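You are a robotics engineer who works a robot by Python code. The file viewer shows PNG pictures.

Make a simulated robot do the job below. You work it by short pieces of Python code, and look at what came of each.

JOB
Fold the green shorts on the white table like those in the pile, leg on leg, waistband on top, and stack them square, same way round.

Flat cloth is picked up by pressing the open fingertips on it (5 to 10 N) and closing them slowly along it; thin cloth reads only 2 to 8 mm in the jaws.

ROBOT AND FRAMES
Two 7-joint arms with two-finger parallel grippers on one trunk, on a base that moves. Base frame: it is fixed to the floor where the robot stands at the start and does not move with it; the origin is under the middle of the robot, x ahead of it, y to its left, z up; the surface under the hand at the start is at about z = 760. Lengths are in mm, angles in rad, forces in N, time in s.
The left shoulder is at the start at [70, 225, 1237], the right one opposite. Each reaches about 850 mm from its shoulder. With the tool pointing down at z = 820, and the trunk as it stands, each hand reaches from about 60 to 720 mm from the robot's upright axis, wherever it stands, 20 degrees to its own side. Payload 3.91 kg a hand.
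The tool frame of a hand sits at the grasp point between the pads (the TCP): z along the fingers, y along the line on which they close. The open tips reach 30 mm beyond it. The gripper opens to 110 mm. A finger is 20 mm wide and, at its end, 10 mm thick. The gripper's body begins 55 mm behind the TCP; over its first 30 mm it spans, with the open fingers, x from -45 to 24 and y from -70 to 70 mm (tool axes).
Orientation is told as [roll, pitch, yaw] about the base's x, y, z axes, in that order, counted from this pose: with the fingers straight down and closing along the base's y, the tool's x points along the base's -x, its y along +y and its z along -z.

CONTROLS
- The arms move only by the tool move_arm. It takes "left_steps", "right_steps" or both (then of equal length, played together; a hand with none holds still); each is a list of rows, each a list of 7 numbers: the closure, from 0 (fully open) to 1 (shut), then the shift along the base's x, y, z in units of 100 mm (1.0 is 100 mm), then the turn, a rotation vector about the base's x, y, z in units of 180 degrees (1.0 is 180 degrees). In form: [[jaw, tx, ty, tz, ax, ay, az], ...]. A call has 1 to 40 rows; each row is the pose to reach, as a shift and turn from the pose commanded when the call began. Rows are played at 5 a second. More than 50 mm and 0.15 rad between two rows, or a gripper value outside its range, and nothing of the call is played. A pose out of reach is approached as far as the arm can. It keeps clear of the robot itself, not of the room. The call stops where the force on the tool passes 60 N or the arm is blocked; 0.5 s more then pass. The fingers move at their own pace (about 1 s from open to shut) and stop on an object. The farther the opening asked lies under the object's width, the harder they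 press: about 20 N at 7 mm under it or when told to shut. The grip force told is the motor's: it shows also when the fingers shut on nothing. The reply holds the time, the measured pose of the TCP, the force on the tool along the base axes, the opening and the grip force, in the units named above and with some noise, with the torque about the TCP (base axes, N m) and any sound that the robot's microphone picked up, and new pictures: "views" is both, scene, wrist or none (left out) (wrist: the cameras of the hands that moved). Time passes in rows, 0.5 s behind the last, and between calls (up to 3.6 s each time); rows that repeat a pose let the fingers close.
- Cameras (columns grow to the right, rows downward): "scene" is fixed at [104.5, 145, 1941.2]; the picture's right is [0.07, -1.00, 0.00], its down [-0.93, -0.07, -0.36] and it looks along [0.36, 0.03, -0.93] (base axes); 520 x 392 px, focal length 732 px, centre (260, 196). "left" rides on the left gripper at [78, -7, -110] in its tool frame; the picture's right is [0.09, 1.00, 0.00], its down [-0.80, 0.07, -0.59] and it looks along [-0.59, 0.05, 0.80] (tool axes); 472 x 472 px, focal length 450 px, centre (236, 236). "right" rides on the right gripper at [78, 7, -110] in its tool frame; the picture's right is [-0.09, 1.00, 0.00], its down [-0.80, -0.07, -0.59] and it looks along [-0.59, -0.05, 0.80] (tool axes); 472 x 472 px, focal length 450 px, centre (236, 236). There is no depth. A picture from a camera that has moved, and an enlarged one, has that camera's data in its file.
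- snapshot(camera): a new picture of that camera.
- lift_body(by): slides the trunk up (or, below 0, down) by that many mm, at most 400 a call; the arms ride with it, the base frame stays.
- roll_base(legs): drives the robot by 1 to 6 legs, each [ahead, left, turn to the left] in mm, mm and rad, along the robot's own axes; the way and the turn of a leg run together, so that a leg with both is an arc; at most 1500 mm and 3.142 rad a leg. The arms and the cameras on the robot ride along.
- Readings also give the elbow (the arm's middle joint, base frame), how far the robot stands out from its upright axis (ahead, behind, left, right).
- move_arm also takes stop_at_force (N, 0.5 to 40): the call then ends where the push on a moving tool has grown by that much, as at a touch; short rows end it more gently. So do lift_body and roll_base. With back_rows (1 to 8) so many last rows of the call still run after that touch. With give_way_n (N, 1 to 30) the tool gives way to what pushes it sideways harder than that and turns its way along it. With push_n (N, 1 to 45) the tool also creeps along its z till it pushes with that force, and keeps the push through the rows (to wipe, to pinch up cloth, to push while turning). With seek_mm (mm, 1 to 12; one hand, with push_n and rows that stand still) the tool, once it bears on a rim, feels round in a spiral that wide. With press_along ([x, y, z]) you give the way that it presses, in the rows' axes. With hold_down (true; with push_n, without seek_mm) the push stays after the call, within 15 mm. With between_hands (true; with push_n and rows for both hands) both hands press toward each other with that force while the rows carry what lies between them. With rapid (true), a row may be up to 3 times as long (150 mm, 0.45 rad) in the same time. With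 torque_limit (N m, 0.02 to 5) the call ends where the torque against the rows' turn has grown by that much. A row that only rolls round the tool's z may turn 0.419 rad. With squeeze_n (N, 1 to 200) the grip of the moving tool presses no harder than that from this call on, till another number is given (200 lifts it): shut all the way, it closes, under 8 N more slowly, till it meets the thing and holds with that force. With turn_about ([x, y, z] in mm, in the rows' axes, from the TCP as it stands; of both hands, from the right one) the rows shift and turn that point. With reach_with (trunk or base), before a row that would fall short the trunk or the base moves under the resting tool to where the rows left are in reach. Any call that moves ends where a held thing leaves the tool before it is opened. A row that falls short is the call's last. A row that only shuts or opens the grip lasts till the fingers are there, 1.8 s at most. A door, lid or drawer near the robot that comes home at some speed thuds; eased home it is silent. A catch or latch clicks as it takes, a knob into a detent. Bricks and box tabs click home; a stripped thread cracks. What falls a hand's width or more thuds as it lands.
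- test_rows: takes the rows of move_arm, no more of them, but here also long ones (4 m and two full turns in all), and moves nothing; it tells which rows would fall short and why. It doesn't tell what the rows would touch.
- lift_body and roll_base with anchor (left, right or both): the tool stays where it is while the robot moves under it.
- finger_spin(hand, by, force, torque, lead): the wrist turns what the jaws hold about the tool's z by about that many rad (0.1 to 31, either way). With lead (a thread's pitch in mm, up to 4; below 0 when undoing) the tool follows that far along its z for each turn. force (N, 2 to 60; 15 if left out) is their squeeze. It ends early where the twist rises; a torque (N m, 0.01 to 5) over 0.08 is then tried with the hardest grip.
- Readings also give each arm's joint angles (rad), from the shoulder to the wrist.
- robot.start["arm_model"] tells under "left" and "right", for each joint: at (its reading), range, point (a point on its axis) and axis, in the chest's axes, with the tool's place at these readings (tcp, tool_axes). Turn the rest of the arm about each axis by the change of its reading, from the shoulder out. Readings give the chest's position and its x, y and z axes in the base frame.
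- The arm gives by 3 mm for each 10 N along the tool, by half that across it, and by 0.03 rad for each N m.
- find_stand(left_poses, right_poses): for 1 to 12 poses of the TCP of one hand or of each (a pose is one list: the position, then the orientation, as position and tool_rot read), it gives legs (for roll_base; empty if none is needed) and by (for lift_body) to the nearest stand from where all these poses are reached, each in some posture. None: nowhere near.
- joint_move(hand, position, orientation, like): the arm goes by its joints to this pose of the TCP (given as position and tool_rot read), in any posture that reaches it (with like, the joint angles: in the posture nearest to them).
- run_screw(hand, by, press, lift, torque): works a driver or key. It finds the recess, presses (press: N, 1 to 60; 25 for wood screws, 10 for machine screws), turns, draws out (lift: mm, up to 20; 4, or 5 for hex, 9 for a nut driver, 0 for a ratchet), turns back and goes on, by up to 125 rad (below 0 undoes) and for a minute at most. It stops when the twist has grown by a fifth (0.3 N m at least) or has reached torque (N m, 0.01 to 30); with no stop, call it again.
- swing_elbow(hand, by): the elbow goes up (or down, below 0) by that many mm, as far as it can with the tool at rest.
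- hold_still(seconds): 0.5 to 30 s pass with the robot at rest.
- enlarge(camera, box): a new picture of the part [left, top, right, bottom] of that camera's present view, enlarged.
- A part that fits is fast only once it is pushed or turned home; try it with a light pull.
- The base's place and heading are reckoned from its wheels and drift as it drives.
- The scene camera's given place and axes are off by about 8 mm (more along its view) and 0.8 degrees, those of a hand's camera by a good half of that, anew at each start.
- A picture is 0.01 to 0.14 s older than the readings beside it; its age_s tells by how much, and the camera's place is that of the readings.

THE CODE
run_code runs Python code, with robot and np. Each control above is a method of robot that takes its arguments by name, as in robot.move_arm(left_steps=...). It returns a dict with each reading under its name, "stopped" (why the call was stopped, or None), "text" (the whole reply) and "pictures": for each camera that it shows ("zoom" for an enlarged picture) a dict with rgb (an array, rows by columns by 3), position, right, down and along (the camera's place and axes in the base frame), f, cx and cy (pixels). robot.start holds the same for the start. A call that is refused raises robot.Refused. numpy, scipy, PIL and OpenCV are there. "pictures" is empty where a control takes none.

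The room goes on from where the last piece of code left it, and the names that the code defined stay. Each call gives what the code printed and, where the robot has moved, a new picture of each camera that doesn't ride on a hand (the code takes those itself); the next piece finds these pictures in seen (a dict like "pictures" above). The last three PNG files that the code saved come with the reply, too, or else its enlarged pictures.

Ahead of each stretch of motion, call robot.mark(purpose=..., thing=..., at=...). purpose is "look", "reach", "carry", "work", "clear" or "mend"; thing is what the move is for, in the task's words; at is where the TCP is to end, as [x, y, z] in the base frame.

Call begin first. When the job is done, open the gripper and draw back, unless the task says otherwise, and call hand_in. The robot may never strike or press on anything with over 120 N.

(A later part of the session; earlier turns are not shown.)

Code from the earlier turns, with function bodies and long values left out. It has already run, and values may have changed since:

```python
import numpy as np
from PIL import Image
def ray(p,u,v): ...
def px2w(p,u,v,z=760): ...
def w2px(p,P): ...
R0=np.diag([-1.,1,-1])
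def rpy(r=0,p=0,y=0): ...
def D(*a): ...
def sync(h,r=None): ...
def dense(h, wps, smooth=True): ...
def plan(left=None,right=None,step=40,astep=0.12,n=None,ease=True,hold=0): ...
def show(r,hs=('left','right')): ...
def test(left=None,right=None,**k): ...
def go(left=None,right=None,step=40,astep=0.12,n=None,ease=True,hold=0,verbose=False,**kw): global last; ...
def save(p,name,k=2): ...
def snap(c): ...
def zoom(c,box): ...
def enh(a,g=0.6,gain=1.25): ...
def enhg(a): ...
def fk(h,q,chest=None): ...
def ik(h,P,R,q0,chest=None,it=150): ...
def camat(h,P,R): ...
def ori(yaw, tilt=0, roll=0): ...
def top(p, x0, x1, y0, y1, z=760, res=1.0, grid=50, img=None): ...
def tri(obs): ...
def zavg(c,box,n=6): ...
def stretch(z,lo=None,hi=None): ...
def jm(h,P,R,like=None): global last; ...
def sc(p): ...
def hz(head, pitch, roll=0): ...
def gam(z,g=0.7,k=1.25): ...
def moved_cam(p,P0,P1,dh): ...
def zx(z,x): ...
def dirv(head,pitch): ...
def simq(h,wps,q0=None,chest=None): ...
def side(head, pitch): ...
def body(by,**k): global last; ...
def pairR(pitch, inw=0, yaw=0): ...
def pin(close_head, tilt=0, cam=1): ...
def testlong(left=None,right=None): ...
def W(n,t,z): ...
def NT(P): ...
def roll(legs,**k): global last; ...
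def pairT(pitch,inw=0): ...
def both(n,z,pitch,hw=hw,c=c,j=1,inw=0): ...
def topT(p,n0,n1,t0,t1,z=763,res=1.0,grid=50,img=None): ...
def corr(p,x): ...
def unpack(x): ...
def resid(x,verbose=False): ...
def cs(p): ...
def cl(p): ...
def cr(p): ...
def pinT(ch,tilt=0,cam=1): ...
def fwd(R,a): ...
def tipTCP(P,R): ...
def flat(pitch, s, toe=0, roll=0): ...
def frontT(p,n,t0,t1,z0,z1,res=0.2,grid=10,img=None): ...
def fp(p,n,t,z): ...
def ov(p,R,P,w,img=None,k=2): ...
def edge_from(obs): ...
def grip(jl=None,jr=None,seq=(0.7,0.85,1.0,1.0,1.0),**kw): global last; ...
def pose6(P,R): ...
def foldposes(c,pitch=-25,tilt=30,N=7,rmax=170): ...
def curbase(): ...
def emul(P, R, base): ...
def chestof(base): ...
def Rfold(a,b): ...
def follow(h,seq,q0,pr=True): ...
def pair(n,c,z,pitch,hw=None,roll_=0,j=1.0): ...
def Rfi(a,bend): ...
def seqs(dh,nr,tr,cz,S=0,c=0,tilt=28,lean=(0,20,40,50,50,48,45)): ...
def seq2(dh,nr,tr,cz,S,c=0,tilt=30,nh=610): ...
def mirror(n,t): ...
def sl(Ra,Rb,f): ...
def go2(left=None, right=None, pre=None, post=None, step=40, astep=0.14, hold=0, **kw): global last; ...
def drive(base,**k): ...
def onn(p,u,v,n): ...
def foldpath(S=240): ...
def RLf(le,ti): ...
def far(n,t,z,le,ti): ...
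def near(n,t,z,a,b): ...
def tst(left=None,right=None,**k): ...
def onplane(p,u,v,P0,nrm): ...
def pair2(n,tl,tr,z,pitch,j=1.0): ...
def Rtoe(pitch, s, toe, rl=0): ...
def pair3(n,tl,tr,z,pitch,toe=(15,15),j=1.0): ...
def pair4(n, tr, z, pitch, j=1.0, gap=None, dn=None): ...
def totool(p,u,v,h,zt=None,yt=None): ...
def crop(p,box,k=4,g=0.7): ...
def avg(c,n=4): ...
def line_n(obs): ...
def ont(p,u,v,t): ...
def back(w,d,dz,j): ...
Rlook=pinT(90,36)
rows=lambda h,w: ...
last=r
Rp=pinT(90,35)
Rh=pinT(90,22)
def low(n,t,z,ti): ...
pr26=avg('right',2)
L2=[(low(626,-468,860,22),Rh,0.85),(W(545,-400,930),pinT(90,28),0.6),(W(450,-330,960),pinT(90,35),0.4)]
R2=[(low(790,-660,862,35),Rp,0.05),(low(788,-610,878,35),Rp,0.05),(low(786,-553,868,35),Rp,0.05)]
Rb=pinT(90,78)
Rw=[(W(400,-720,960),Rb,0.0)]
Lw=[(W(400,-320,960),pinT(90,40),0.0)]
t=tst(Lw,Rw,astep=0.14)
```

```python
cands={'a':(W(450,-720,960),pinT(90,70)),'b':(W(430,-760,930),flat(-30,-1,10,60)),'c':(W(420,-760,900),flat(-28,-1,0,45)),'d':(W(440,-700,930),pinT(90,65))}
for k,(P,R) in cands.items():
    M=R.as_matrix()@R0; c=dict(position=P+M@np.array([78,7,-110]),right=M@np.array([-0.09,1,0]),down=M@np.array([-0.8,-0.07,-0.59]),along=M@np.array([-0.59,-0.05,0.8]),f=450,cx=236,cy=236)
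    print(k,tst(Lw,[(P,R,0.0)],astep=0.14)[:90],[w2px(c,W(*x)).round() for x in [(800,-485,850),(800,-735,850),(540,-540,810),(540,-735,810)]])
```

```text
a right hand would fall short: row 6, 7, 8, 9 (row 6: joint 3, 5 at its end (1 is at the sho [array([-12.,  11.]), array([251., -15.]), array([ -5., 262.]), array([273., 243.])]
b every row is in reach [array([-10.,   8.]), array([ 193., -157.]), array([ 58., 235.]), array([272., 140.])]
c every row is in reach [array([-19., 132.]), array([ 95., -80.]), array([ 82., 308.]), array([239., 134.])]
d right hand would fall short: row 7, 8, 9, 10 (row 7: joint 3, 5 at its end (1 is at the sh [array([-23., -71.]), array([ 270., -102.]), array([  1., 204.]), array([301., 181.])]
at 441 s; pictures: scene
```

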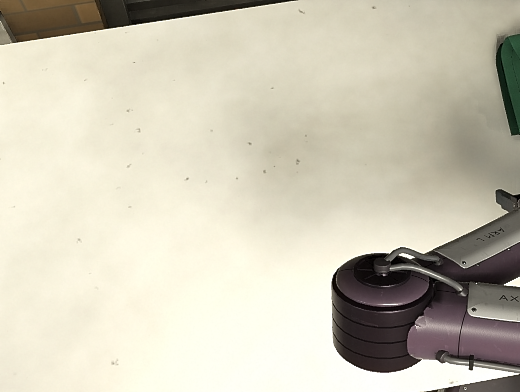

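```python
for P,R,k in [(W(420,-790,900),flat(-12,-1,-5,35),'e'),(W(420,-780,920),flat(-10,-1,0,45),'f'),(W(430,-800,900),flat(-15,-1,-10,25),'g')]:
    M=R.as_matrix()@R0; c=dict(position=P+M@np.array([78,7,-110]),right=M@np.array([-0.09,1,0]),down=M@np.array([-0.8,-0.07,-0.59]),along=M@np.array([-0.59,-0.05,0.8]),f=450,cx=236,cy=236)
    print(k,tst(Lw,[(P,R,0.0)],astep=0.14)[:90],[w2px(c,W(*x)).round() for x in [(800,-485,850),(800,-735,850),(540,-540,810),(540,-735,810)]])
```

```text
e every row is in reach [array([ 90., 246.]), array([170.,  70.]), array([152., 400.]), array([272., 223.])]
f every row is in reach [array([ 90., 199.]), array([210.,  42.]), array([135., 364.]), array([294., 221.])]
g every row is in reach [array([115., 303.]), array([157., 118.]), array([203., 450.]), array([283., 250.])]
at 441 s; pictures: scene
```

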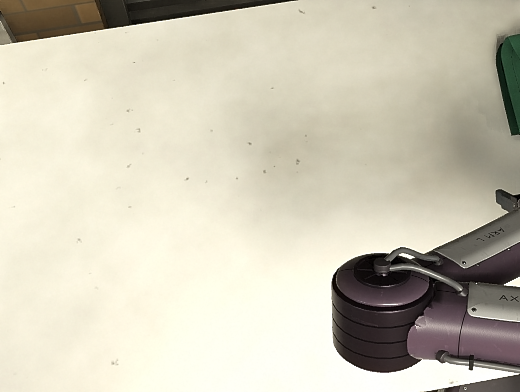

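```python
Rw=[(W(420,-780,925),flat(-10,-1,0,45),0.0)]
robot.mark(purpose="clear",thing="hands clear of the pile",at=Rw[0][0].tolist())
r=go2(Lw,Rw,step=36)
pr29=avg('right'); save(gam(pr29,0.7,1.15),'r.png',2)
zs=zavg('scene',[440,10,520,150],3); save(gam(zs,0.65,1.2),'a.png',1.4)
from PIL import ImageDraw
im=Image.fromarray(gam(pr29,0.7,1.15)).resize((944,944),Image.LANCZOS); d=ImageDraw.Draw(im)
for z,col in((835,'yellow'),(855,'red')):
    d.line([tuple(w2px(cr(pr29),W(790,t,z))*2) for t in(-488,-730)],fill=col)
im.save('r.png')
```

```text
t 448.1 stopped None
  left [466.3, -214.7, 957.4] [  -0.4   39.6 -166.3] F [2.0, -0.3, -1.5] w 108.3 g 0.0 q [0.892, 1.203, -2.3, 2.499, 1.157, -1.042, -2.4] elb [253.0, 36.0, 1233.0]
  right [598.1, -655.2, 925.0] [-76.   43.7 114. ] F [-0.4, 1.7, 0.0] w 107.5 g 0.1 q [-0.143, 1.049, -1.429, 1.979, 1.419, -0.079, -1.703] elb [385.0, -935.0, 1154.0]
at 448 s; pictures: scene, a.png, r.png
```

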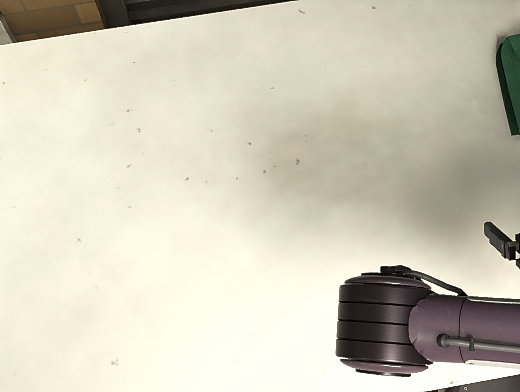

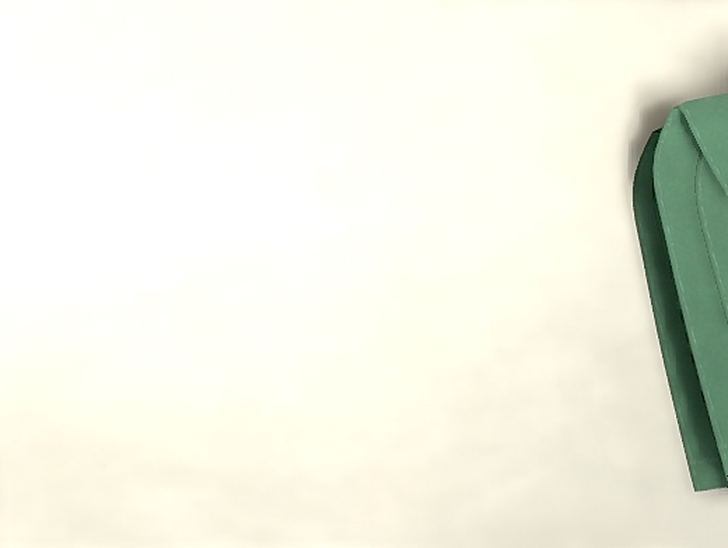

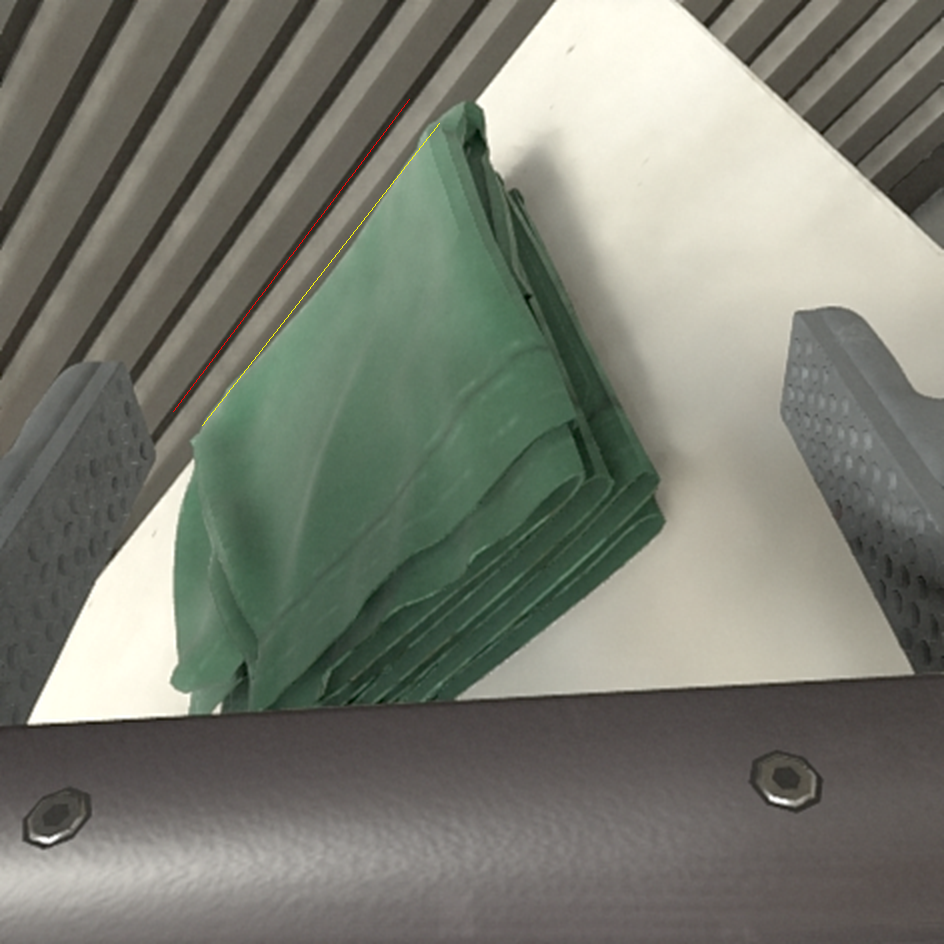

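Request:
hand_in()

```text
Handed in.
```

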